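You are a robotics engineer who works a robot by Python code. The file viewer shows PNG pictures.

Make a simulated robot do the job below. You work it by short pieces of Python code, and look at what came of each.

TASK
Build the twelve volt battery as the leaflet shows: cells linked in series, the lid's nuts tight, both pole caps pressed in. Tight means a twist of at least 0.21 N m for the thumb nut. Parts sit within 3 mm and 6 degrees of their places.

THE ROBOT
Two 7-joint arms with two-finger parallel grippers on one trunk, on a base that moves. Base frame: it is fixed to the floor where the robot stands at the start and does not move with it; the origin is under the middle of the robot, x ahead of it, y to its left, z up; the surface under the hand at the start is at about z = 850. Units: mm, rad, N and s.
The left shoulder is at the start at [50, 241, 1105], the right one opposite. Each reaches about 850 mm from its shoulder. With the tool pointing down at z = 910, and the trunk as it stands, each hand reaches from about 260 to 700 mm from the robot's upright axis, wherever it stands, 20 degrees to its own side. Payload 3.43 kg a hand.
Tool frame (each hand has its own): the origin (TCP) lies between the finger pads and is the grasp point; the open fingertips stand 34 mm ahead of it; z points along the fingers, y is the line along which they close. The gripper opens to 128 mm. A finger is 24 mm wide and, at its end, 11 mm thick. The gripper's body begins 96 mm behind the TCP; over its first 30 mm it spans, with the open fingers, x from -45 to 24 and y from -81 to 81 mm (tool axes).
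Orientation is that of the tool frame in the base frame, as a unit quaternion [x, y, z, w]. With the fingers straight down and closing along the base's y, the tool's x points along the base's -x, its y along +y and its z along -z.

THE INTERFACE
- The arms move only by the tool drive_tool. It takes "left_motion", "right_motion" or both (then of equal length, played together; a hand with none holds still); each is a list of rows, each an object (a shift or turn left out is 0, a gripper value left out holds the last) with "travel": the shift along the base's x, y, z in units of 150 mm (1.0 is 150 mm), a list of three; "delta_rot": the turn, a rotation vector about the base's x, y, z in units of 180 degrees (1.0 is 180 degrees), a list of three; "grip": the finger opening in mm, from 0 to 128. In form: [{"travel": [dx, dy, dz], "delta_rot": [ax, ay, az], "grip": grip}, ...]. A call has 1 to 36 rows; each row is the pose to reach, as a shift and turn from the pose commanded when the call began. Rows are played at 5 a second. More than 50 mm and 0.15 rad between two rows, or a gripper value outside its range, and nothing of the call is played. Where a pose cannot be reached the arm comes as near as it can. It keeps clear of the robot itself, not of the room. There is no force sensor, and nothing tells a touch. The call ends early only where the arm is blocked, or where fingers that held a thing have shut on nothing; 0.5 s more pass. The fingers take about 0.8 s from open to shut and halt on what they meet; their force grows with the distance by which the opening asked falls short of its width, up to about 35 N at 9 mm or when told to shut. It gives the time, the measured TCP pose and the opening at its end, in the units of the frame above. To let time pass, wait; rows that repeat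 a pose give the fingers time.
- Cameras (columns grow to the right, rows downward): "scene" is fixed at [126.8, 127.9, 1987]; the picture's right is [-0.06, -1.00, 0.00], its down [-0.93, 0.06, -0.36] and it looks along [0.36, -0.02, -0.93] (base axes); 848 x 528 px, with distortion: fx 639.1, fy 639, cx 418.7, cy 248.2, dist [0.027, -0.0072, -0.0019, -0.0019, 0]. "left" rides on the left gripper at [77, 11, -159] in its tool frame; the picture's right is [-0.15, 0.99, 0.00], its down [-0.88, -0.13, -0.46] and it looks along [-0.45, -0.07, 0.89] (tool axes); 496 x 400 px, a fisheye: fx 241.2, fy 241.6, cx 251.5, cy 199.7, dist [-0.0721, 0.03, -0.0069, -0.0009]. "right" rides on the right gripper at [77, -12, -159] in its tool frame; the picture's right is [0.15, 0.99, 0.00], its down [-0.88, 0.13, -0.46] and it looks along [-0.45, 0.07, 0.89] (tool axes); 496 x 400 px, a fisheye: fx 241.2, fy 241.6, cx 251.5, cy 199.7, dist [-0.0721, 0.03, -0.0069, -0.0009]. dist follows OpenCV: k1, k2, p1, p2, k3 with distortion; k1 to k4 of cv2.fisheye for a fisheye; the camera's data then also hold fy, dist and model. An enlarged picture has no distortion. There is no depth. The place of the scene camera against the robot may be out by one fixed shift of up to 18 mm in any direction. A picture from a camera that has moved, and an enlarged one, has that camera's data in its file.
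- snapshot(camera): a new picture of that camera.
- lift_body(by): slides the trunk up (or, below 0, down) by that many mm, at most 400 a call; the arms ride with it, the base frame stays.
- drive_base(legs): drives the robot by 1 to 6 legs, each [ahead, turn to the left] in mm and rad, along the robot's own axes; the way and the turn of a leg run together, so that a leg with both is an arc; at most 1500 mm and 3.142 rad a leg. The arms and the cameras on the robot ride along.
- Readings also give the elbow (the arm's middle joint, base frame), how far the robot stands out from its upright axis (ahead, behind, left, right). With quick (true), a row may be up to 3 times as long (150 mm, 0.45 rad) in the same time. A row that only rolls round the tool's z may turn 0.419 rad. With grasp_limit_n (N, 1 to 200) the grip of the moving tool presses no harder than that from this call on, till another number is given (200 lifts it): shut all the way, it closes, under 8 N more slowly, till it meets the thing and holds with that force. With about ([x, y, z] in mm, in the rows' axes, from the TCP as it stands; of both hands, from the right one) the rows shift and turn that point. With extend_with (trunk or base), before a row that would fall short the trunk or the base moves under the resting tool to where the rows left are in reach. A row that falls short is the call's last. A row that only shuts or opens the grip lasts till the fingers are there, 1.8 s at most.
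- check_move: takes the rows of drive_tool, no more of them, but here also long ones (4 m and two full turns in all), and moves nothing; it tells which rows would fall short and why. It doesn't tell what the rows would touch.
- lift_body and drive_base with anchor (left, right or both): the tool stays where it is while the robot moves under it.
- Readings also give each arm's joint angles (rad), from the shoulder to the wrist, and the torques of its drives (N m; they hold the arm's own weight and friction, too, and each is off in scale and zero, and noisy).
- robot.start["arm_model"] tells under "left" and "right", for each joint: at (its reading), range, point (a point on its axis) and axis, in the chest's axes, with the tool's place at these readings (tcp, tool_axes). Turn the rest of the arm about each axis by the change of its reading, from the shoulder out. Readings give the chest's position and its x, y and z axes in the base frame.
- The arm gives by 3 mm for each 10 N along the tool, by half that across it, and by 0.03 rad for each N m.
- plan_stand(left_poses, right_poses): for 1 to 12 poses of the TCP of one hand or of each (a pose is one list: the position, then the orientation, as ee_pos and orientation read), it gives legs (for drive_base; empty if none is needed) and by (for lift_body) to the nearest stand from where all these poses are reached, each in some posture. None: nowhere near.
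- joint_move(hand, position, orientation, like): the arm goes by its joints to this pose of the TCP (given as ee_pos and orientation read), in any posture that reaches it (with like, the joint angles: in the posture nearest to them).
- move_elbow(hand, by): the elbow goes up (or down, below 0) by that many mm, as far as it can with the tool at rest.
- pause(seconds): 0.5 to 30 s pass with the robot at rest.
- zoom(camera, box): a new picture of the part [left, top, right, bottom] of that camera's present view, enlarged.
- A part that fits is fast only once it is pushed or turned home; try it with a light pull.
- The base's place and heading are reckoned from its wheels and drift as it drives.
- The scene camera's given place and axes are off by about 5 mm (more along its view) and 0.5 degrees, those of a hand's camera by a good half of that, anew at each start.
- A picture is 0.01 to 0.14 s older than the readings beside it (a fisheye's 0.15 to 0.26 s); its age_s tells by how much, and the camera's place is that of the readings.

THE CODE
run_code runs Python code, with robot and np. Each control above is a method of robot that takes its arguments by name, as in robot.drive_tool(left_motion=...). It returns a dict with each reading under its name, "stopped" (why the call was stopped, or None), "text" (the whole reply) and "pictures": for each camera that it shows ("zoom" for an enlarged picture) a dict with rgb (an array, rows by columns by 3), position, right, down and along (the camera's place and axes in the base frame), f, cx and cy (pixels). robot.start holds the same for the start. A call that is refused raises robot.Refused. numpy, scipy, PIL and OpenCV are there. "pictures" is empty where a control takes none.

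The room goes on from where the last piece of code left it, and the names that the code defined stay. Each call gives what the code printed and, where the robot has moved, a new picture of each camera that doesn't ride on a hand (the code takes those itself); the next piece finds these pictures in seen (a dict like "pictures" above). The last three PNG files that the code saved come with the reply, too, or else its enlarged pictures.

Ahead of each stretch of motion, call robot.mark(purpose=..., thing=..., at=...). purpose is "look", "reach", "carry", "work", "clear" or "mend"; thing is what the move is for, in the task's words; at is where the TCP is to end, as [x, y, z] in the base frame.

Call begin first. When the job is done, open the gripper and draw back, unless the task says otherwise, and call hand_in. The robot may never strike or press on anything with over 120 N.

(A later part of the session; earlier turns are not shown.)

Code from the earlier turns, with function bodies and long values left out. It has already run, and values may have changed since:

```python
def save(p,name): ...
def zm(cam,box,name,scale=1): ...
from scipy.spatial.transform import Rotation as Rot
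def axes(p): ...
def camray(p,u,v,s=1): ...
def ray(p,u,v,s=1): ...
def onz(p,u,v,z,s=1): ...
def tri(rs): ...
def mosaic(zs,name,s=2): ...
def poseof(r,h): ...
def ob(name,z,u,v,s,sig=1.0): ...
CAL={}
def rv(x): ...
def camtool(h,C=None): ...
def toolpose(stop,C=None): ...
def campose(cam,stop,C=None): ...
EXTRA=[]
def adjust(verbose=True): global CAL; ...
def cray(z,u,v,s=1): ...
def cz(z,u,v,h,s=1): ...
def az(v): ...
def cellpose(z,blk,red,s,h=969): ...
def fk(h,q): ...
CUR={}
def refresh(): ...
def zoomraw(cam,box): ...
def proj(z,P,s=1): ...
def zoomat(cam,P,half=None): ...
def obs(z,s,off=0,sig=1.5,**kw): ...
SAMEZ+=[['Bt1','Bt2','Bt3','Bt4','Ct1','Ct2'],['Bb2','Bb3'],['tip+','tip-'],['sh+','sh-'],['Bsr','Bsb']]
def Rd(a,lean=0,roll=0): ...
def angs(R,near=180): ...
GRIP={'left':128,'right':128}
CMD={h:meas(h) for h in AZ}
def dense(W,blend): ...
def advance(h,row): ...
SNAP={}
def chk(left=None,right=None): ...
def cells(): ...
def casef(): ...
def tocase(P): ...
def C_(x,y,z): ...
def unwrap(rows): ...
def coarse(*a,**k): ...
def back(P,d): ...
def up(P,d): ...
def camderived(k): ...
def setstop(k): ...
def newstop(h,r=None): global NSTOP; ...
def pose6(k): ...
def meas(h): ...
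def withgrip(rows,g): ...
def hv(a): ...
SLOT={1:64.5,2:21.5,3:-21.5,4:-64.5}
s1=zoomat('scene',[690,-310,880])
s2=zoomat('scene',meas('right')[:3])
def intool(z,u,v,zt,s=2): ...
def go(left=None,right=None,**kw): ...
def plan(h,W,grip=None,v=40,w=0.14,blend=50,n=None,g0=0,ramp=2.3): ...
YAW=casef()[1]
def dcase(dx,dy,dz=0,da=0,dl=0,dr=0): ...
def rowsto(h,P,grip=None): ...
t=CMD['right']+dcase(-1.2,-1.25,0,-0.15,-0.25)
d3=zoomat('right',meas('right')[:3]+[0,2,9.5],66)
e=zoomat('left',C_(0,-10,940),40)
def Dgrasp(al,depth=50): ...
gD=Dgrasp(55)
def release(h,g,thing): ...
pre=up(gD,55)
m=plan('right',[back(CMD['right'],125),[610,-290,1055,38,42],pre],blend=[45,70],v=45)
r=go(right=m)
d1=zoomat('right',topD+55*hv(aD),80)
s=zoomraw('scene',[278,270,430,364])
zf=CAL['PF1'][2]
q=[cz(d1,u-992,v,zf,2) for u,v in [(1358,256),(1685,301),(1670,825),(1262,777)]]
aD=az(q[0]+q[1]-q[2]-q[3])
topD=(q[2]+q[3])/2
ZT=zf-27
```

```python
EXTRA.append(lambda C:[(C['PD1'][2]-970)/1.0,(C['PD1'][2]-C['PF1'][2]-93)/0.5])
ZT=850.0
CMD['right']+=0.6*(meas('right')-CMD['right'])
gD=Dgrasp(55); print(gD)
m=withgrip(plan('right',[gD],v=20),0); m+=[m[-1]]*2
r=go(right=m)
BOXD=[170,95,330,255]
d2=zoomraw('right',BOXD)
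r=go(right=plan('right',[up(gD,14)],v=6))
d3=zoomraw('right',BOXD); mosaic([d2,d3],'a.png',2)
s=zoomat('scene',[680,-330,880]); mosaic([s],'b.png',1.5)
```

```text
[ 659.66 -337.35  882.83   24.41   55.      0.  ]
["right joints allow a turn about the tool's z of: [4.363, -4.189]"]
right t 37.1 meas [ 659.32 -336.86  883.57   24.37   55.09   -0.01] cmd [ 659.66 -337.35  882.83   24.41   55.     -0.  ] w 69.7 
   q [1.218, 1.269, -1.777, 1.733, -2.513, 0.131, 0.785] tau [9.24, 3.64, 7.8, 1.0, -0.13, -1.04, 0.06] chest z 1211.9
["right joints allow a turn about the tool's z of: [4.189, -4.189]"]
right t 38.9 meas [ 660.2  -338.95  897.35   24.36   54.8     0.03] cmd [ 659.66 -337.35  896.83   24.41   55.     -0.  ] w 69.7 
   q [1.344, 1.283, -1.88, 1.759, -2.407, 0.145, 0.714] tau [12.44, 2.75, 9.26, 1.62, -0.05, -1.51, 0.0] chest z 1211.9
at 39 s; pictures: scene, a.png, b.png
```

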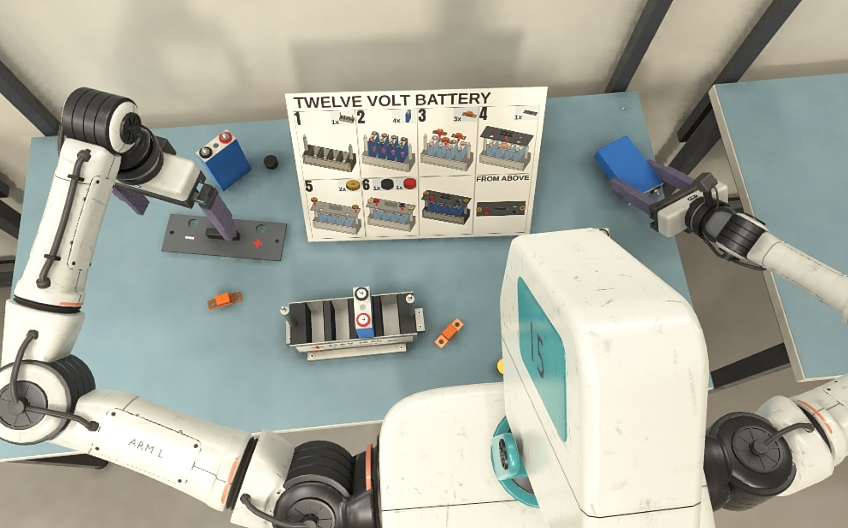

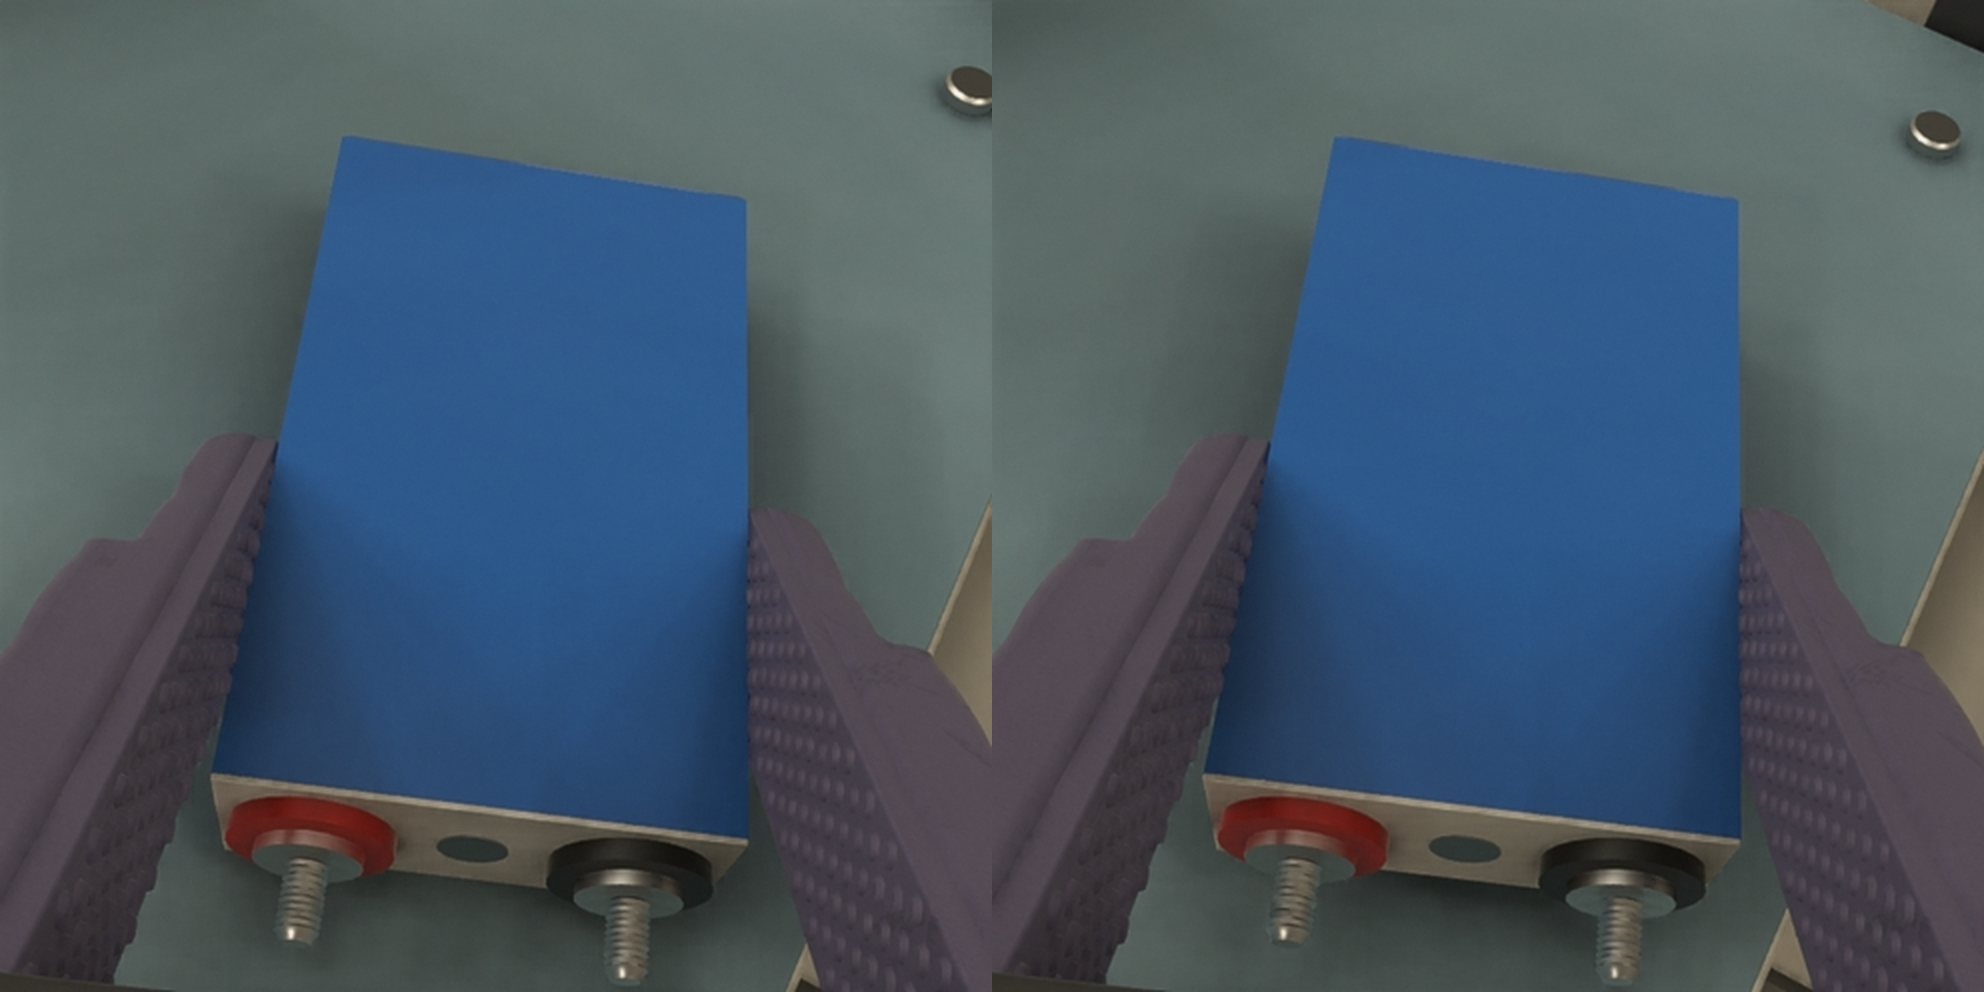

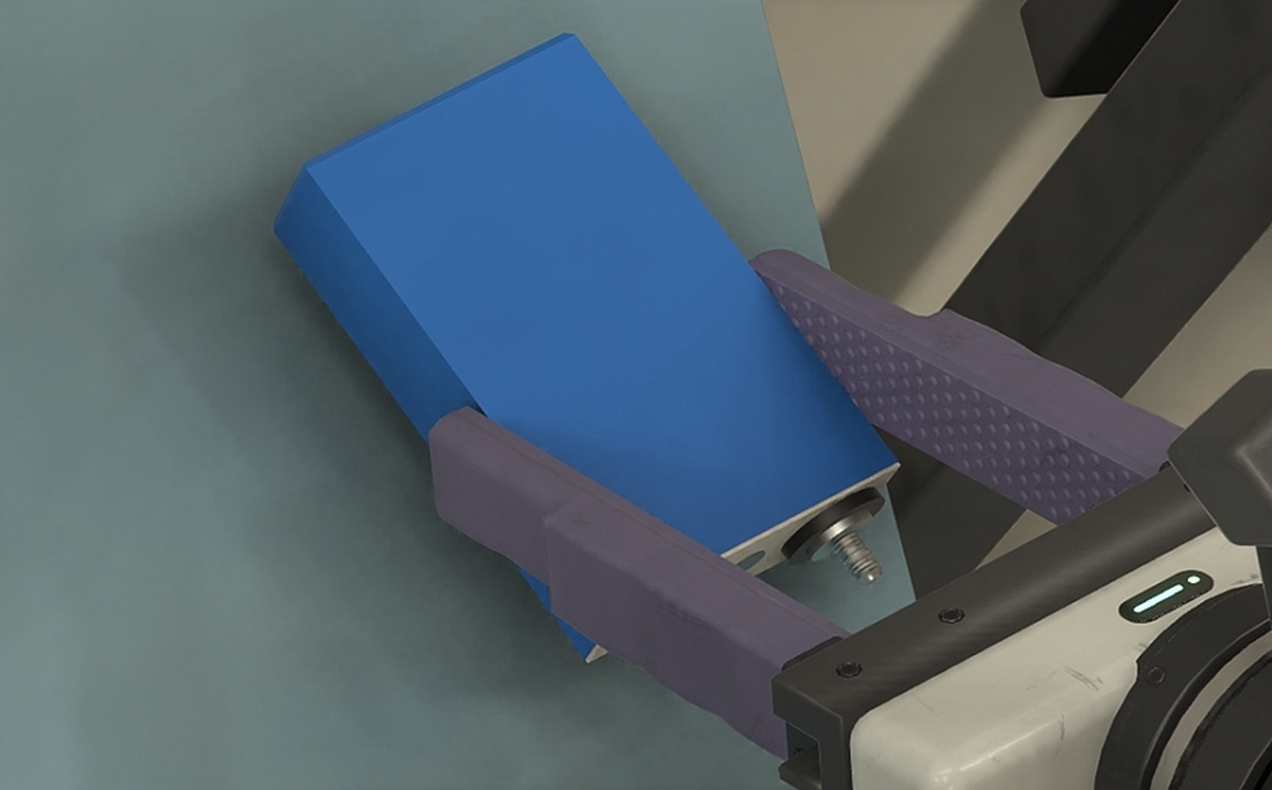

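```python
YAW=casef()[1]
pD=np.r_[C_(0,SLOT[4]-19.8,951),YAW-90,-35,0]
m=plan('right',[[650,-333,1020,20,33],[590,-270,1128,-8,0],[490,-60,1132,-55,-28],up(pD,181),up(pD,67)],blend=[60,70,80,30],v=34,w=0.125,ramp=4)
chk(right=m)
for x in m[14:]: print(np.round(CMD['right'][:3]+150*np.array(x['travel'])))
```

```text
29 every row is in reach
[ 537. -159. 1130.]
[ 524. -132. 1131.]
[ 511. -103. 1131.]
[ 498.  -73. 1132.]
[ 486.  -41. 1132.]
[ 475.   -9. 1132.]
[ 464.   23. 1132.]
[ 454.   55. 1132.]
[ 444.   87. 1132.]
[ 434.  119. 1130.]
[ 430.  134. 1102.]
[ 430.  134. 1069.]
[ 430.  134. 1043.]
[ 430.  134. 1026.]
[ 430.  134. 1018.]
at 39 s; pictures: scene
```

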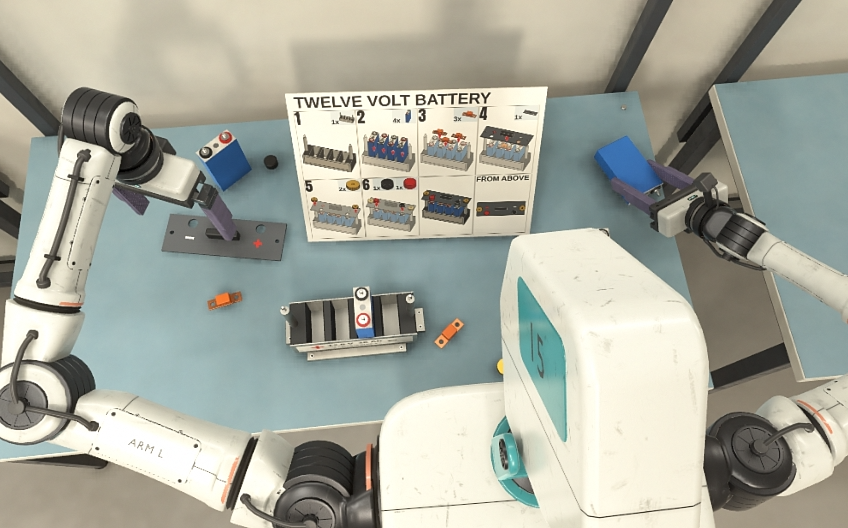

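```python
robot.mark(purpose='carry',thing='cell to slot 4 of the case',at=pD[:3].tolist())
r=go(right=m)
d3=zoomraw('right',BOXD); e=zoomat('left',C_(0,-20,960),45); mosaic([d3,e],'a.png',2)
s=zoomraw('scene',[278,270,430,364]); mosaic([s],'b.png',2)
mosaic([SNAP['right']],'c.png',2)
```

```text
["right joints allow a turn about the tool's z of: [1.745, -6.283]"]
right t 45.1 meas [ 427.98  133.27 1019.29  -88.24  -34.9     0.42] cmd [ 429.65  134.   1018.    -88.59  -35.     -0.  ] w 69.7 
   q [2.29, 0.005, -2.232, 1.969, -0.613, 0.232, 2.697] tau [12.17, 4.18, 5.77, -4.32, 0.22, -1.22, 0.06] chest z 1212.7
at 45 s; pictures: scene, a.png, b.png, c.png
```

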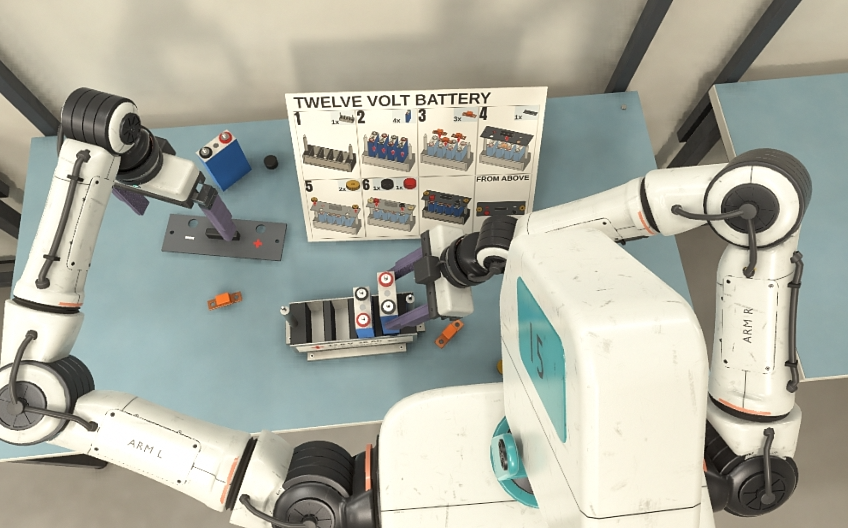

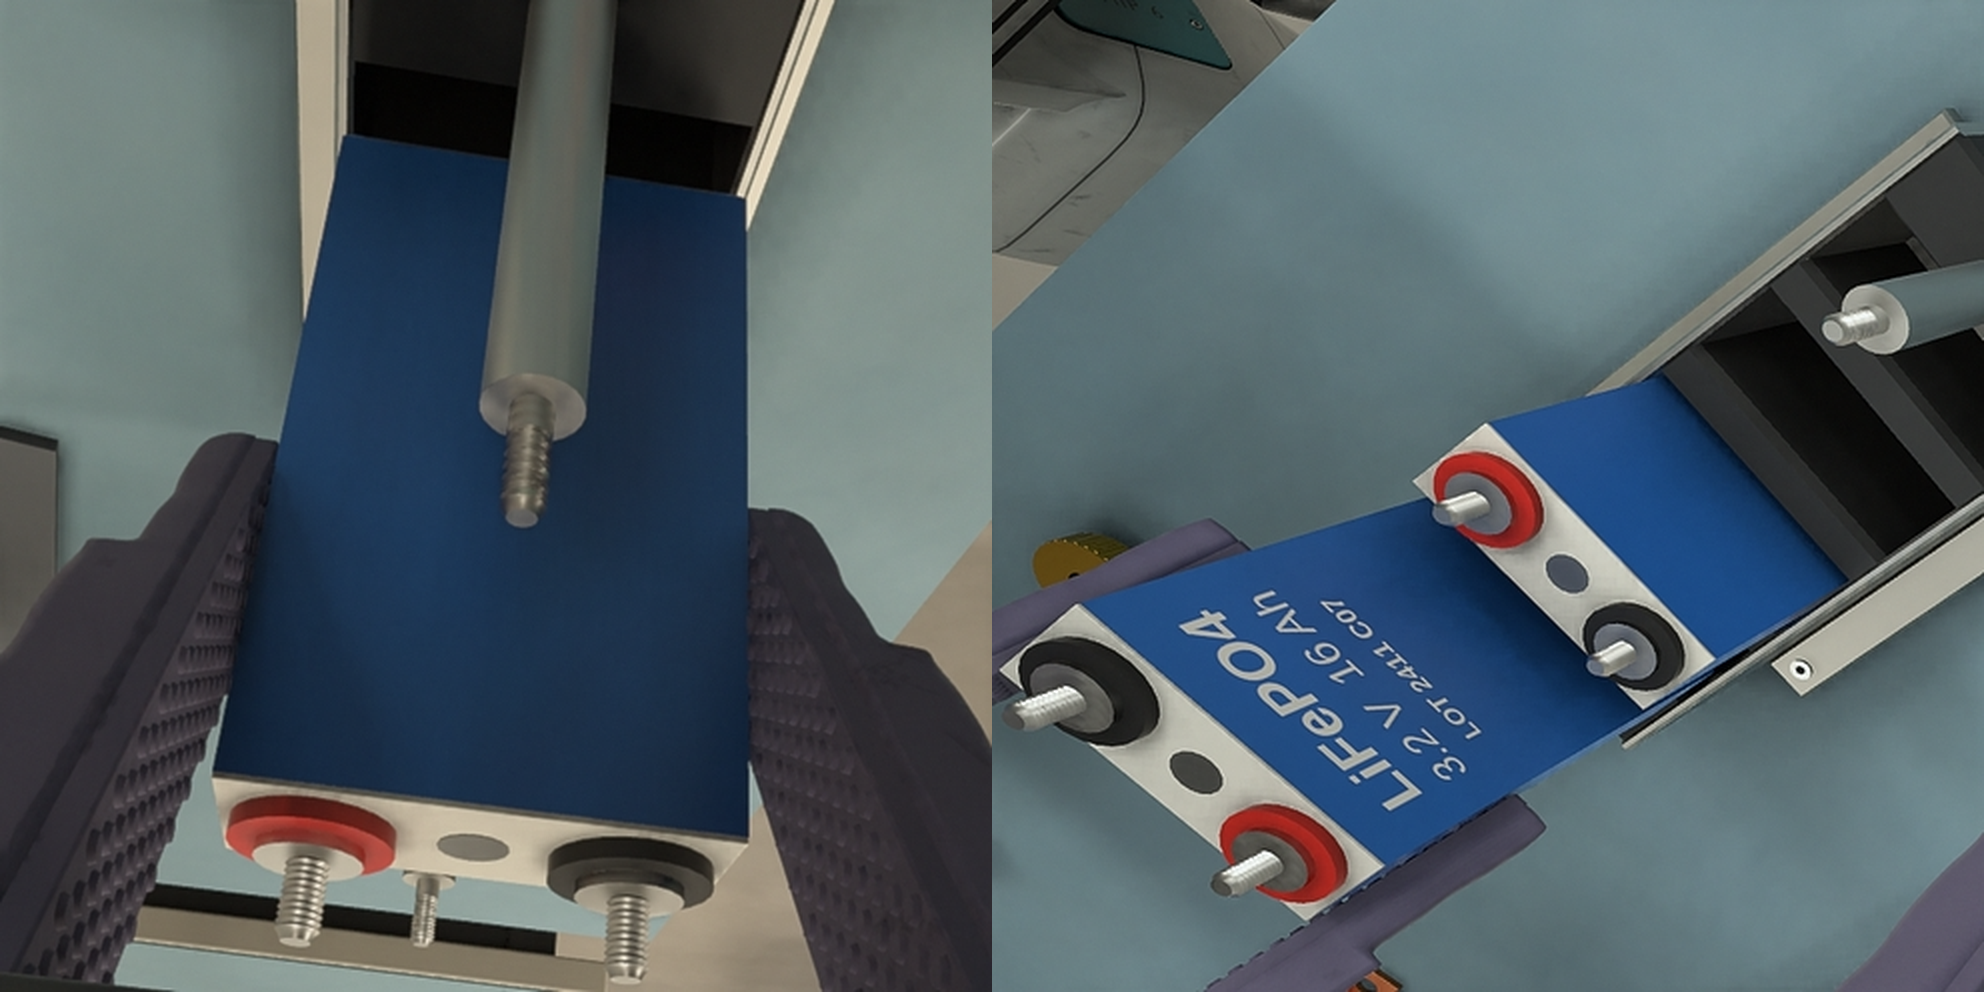

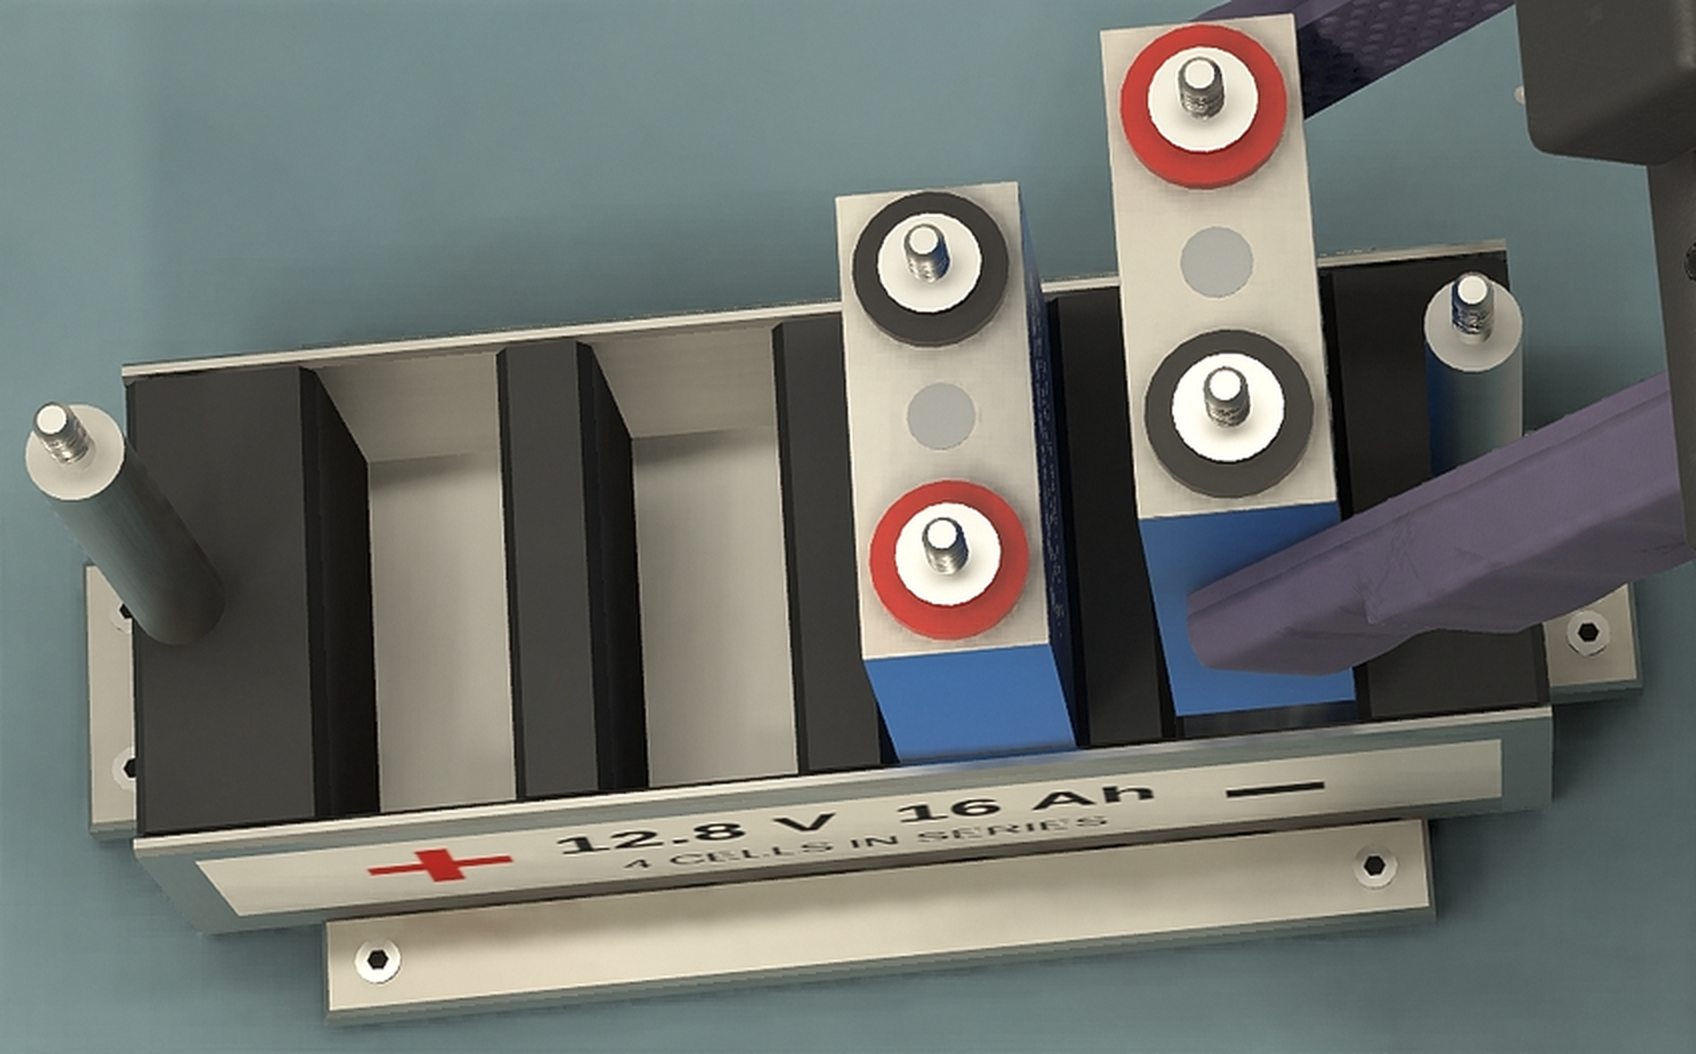

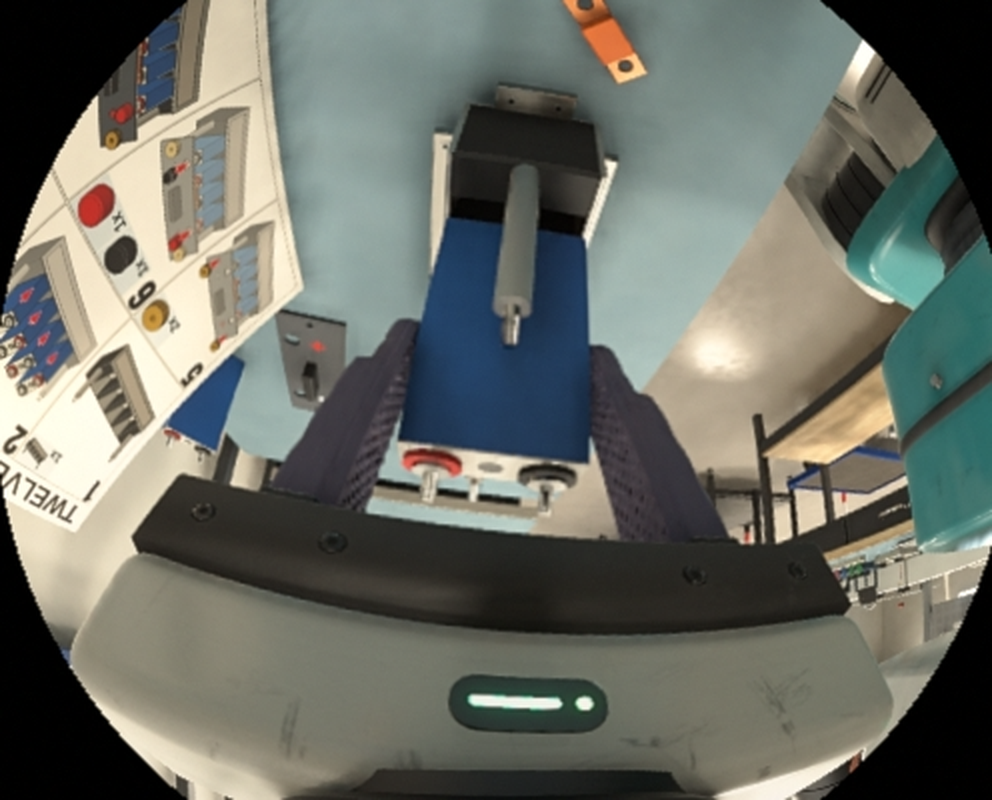

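```python
obs(d3,2,0,2,tip_m=(521.5,519),sh_m=(532.5,408),tip_p=(421.5,945),g1=(212,778),g2=(748,843),g3=(746,201),gr=(294,942),gb=(625,979))
obs(s,2,g1=(1293,14),g2=(1337,501),g3=(1355,701),gr=(1199,73),gb=(1225,382.5),g5=(1101,31),g6=(1140,518),c3b=(924,239.5),c3f=(943,533))
obs(e,2,992,tip_p=(1834,331),s6=(1800.5,670),gr=(1221,886),gb=(1014,717),g5=(1383,864),g6=(1076,604),c3b=(1596,664),c3f=(1442,516))
_adj=adjust
def adjust(show=()):
    import io,contextlib
    b=io.StringIO()
    with contextlib.redirect_stdout(b): _adj(list(show) or ['sh+'])
    for l in b.getvalue().split('\n'):
        if l.startswith(('cost','P','big','cam')) or any(l.startswith('stop'+k+' ') for k in CUR.values()): print(l)
adjust()
for n in ('g1','g2','g3','g5','g6','gr','gb','c3b','c3f'): print(n,tocase(CAL['P'+n]))
print(tocase(cz(s,1178,716,CAL['Pg3'][2],2)),tocase(cz(d3,343,139,CAL['Pg1'][2]-117.5,2)))
print(meas('right'),CMD['right'],casef())
```

```text
cost 91.39646865569676 642 314
camscene [14.1   2.51 -5.22 -2.87  7.69  4.47] +- [1.14 1.14 1.25 1.08 0.94 0.78]
camleft [-0.71 -2.    2.66  2.25 -1.05  7.39] +- [0.46 0.41 0.78 1.32 1.04 0.94]
camright [-0.46  0.67  3.61 -2.35 -0.33  0.17] +- [0.41 0.38 0.74 1.21 1.08 1.  ]
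stopright28 [ 0.31  0.58  1.21  0.31 -0.35 -0.06] +- [0.49 0.65 0.55 1.4  1.46 1.44]
stopleft27 [ 0.7  -0.32  0.17 -0.01 -0.67  0.28] +- [0.46 0.52 0.56 1.26 1.37 1.2 ]
Psh+ [425.03 317.91 994.75] +- [0.4  0.43 0.7 ]
big cF+ scene None [ 0.11 -3.02]
big tip- right right28 [-2.86  0.34]
big sh- right right28 [-2.89  1.29]
g1 [  33.19  -78.21 1042.56]
g2 [ -36.47  -78.33 1041.95]
g3 [-36.17 -78.12 924.56]
g5 [  33.42  -51.52 1041.83]
g6 [ -36.31  -51.73 1041.56]
gr [  20.53  -64.82 1058.49]
gb [ -23.34  -64.83 1058.07]
c3b [ 21.9  -21.93 988.74]
c3f [-21.95 -21.89 989.01]
[-36.17 -51.5  924.56] [ 34.17 -77.54 925.06]
[ 428.28  133.86 1020.51  -88.23  -34.91    0.44] [ 429.65  134.   1018.    -88.59  -35.     -0.  ] (array([427.48, 217.93, 994.73]), np.float64(1.4042403295542414))
at 45 s; pictures: none, as the robot has not moved
```

```python
t=CMD['right']+dcase(1.15,0.25,0,0,0)
r=go(right=rowsto('right',[up(t,-d) for d in (5,10,14,19,26,36,47,57,64,68,70)]))
d3=zoomraw('right',BOXD); e=zoomat('left',C_(0,-20,960),45); mosaic([d3,e],'a.png',2)
s=zoomraw('scene',[278,270,430,364]); mosaic([s],'b.png',2)
```

```text
["right joints allow a turn about the tool's z of: [2.094, -6.283]"]
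right t 47.4 meas [428.83 133.23 951.71 -88.51 -35.08  -0.1 ] cmd [430.79 134.28 948.   -88.59 -35.    -0.  ] w 69.7 
   q [2.159, -0.096, -2.349, 1.932, -0.63, 0.077, 2.646] tau [11.33, 3.09, 3.4, -2.58, 0.18, -0.65, 0.02] chest z 1212.8
at 47 s; pictures: scene, a.png, b.png
```

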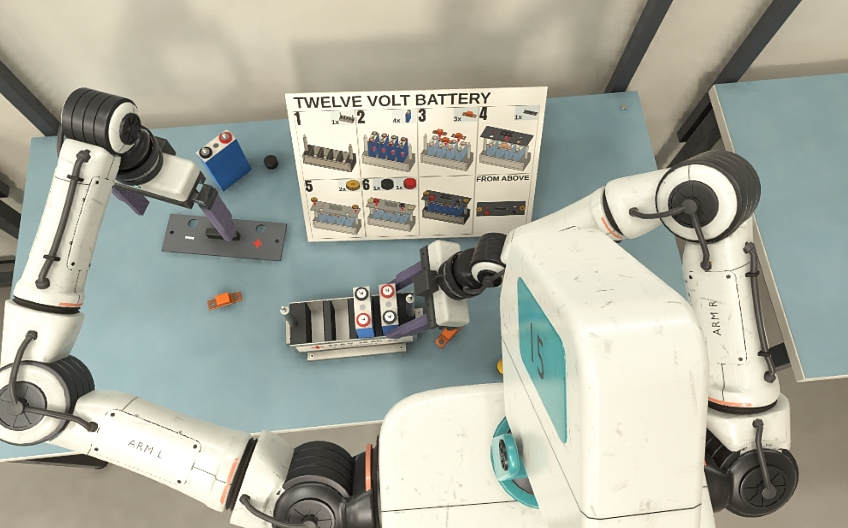

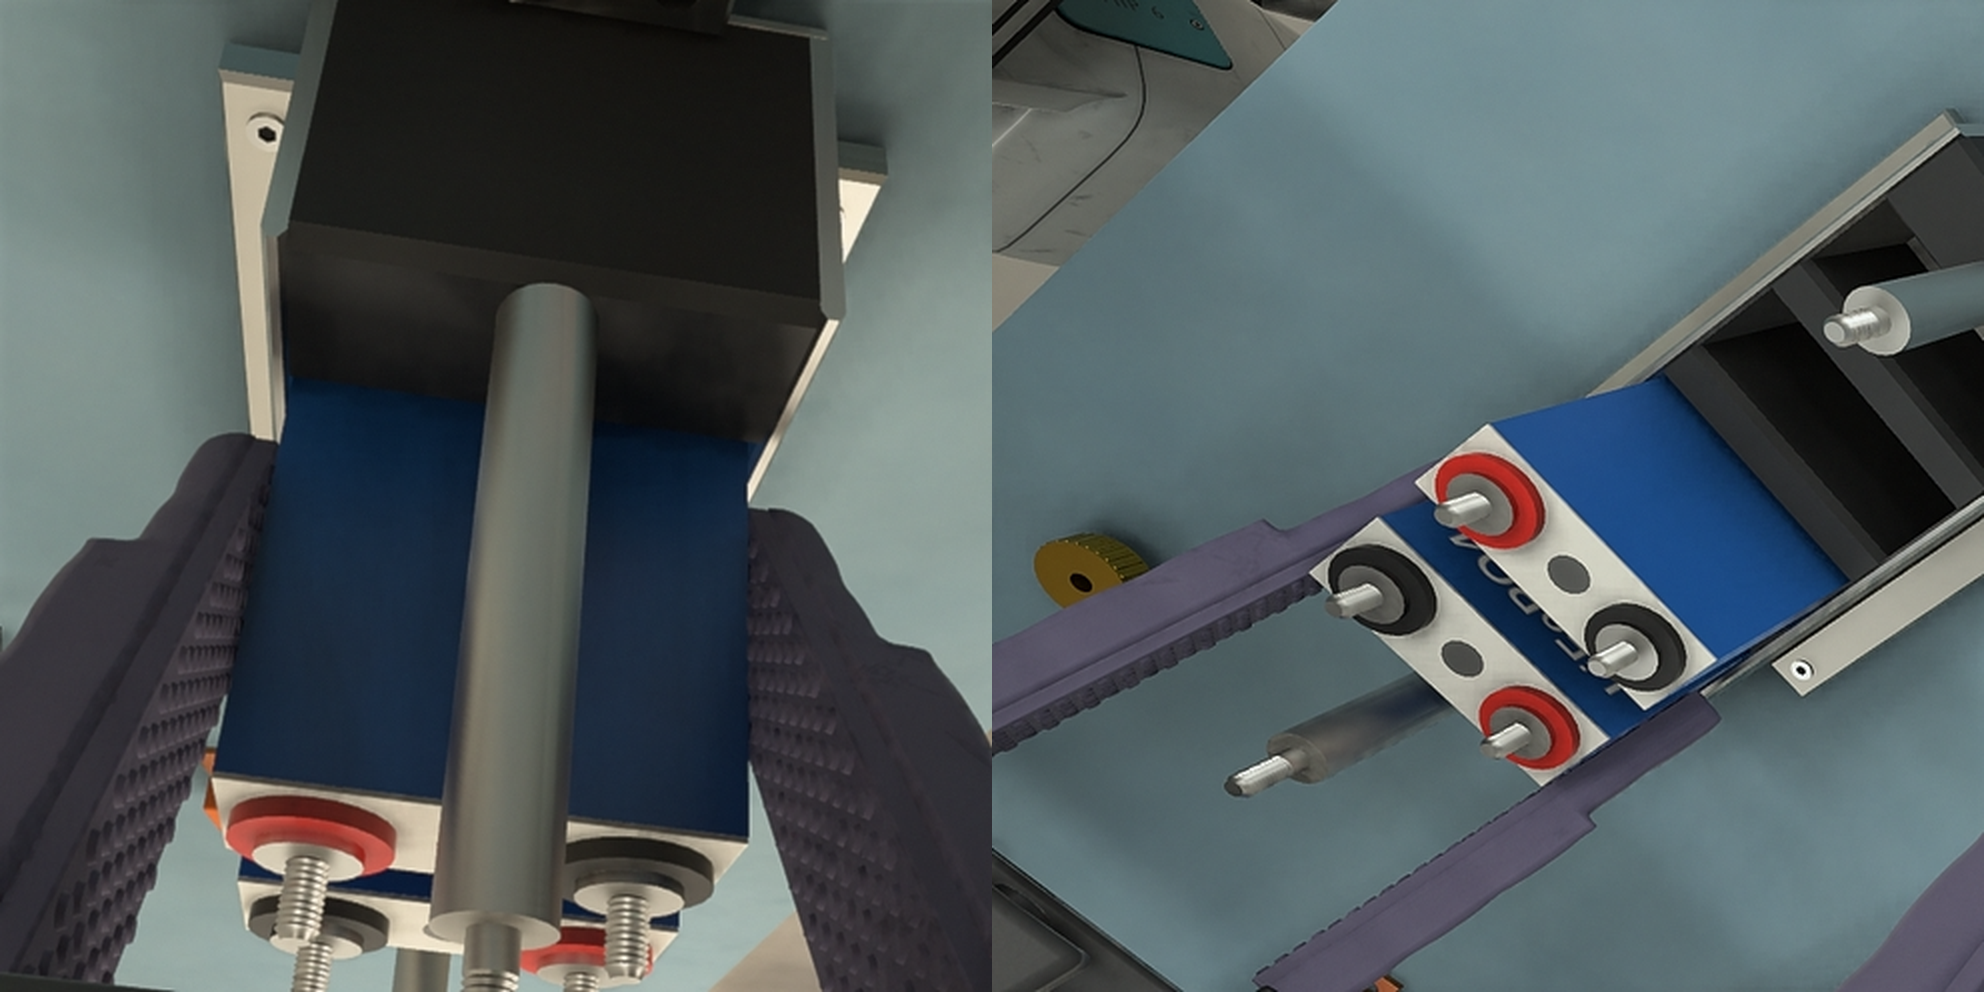

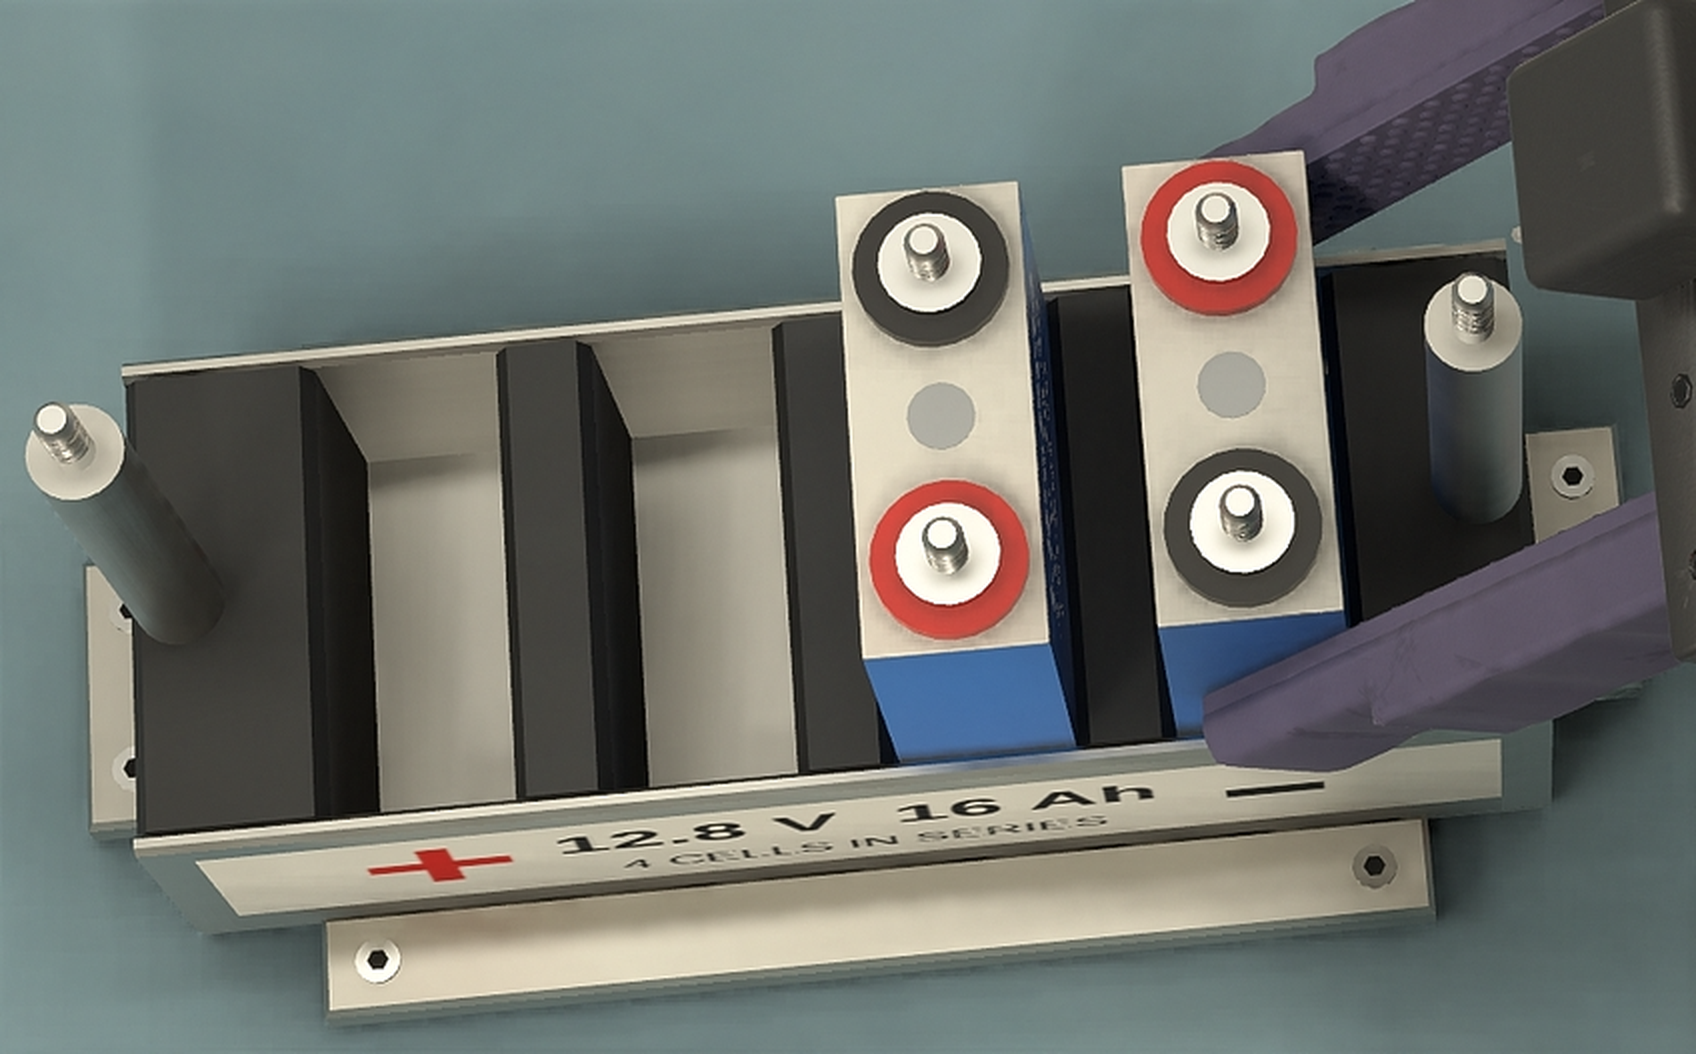

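```python
cs=cells(); print(cs['A'],cs['B'],CAL['PD1'][2])
aB=cs['B'][1]+90; gB=np.r_[np.r_[cs['B'][0][:2],951]-3*hv(aB),aB,25,0]
aA=cs['A'][1]+270; gA=np.r_[np.r_[cs['A'][0][:2],950]+2*hv(aA),aA,-14,0]
pB=np.r_[C_(0,SLOT[2]-3,954),90+YAW,25,0]; pA=np.r_[C_(0,SLOT[1]+2,953),90+YAW,-14,0]
c=CMD['right']
chk(right=coarse('right',[c+[0,-30,110,0,0,0],up(gB,110),gB,up(gB,150),[500,-20,1132,0,25],up(pB,180),pB]),left=coarse('left',[back(gA,85),gA]))
chk(right=coarse('right',[c+[0,-30,110,0,0,0],up(gB,110)]),left=coarse('left',[back(gA,85),gA,up(gA,100)-[15,0,0,0,0,0],[560,430,1130,160,-14],up(pA,180),pA]))
```

```text
(array([747.04, 445.36, 969.08]), np.float64(-50.13), np.float64(69.8), np.float64(26.6), np.float64(26.8)) (array([ 504.78, -217.26,  969.08]), np.float64(-179.34), np.float64(69.8), np.float64(26.6), np.float64(27.0)) 969.0653803890427
7 every row is in reach
6 every row is in reach
at 47 s; pictures: scene
```

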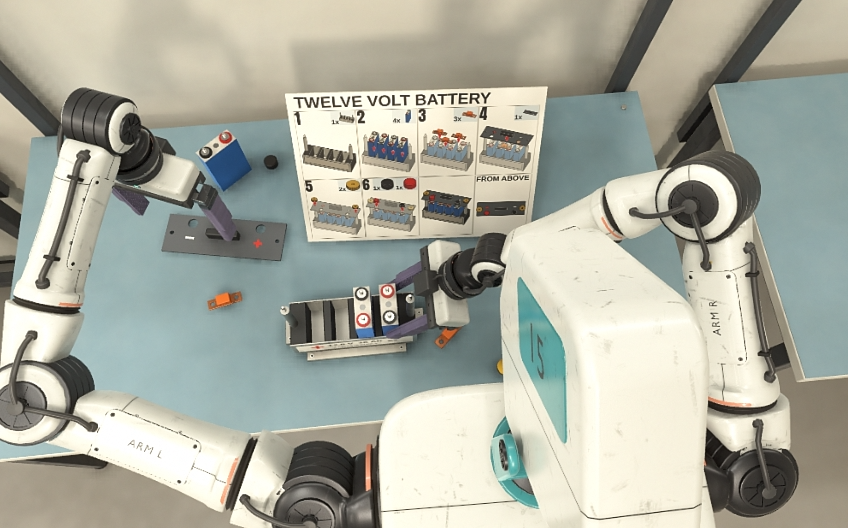

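```python
release('right',96,'cell in slot 4')
c=CMD['right']
mr=plan('right',[c+[0,-55,105,0,0,0],back(gB,125)+[0,0,0,0,-6,0],back(gB,85)],blend=[35,30],v=42,w=0.12)
ml=plan('left',[back(gA,135),back(gA,85)],grip=96,n=len(mr),blend=35)
chk(left=ml,right=mr)
robot.mark(purpose='reach',thing='the last two cells',at=gB[:3].tolist())
r=go(left=ml,right=mr)
dB=zoomat('right',[505,-217,965],58); dA=zoomat('left',[747,445,940],58); mosaic([dB,dA],'a.png',2)
s=zoomraw('scene',[278,270,430,364]); mosaic([s],'b.png',2)
```

```text
["right joints allow a turn about the tool's z of: [2.094, -6.283]"]
right t 48.8 meas [429.39 134.08 947.81 -88.46 -35.05  -0.01] cmd [430.79 134.28 948.   -88.59 -35.    -0.  ] w 95.8 
   q [2.154, -0.101, -2.356, 1.93, -0.63, 0.07, 2.644] tau [10.93, 3.19, 4.09, -2.27, 0.09, -0.68, 0.0] chest z 1212.7
13 every row is in reach
["left joints allow a turn about the tool's z of: [3.84, -2.094]", "right joints allow a turn about the tool's z of: [0.349, -5.934]"]
left t 51.9 meas [ 728.42  432.38 1034.51  220.02  -14.06    0.19] cmd [ 729.72  430.9  1032.48  219.87  -14.      0.  ] w 96.0 
   q [1.808, 0.723, -1.887, 0.937, 1.618, -1.395, 0.901] tau [15.39, -1.96, 5.8, -1.87, -0.1, 0.16, -0.02] chest z 1212.7
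right t 51.9 meas [ 503.44 -177.88 1031.13  -89.43   24.79   -0.05] cmd [ 504.33 -178.34 1028.04  -89.34   25.     -0.  ] w 95.8 
   q [2.419, 0.119, -2.478, 1.876, -0.951, 1.215, 2.677] tau [11.52, 1.9, 2.94, -2.86, -0.12, 0.39, 0.06] chest z 1212.7
at 52 s; pictures: scene, a.png, b.png
```

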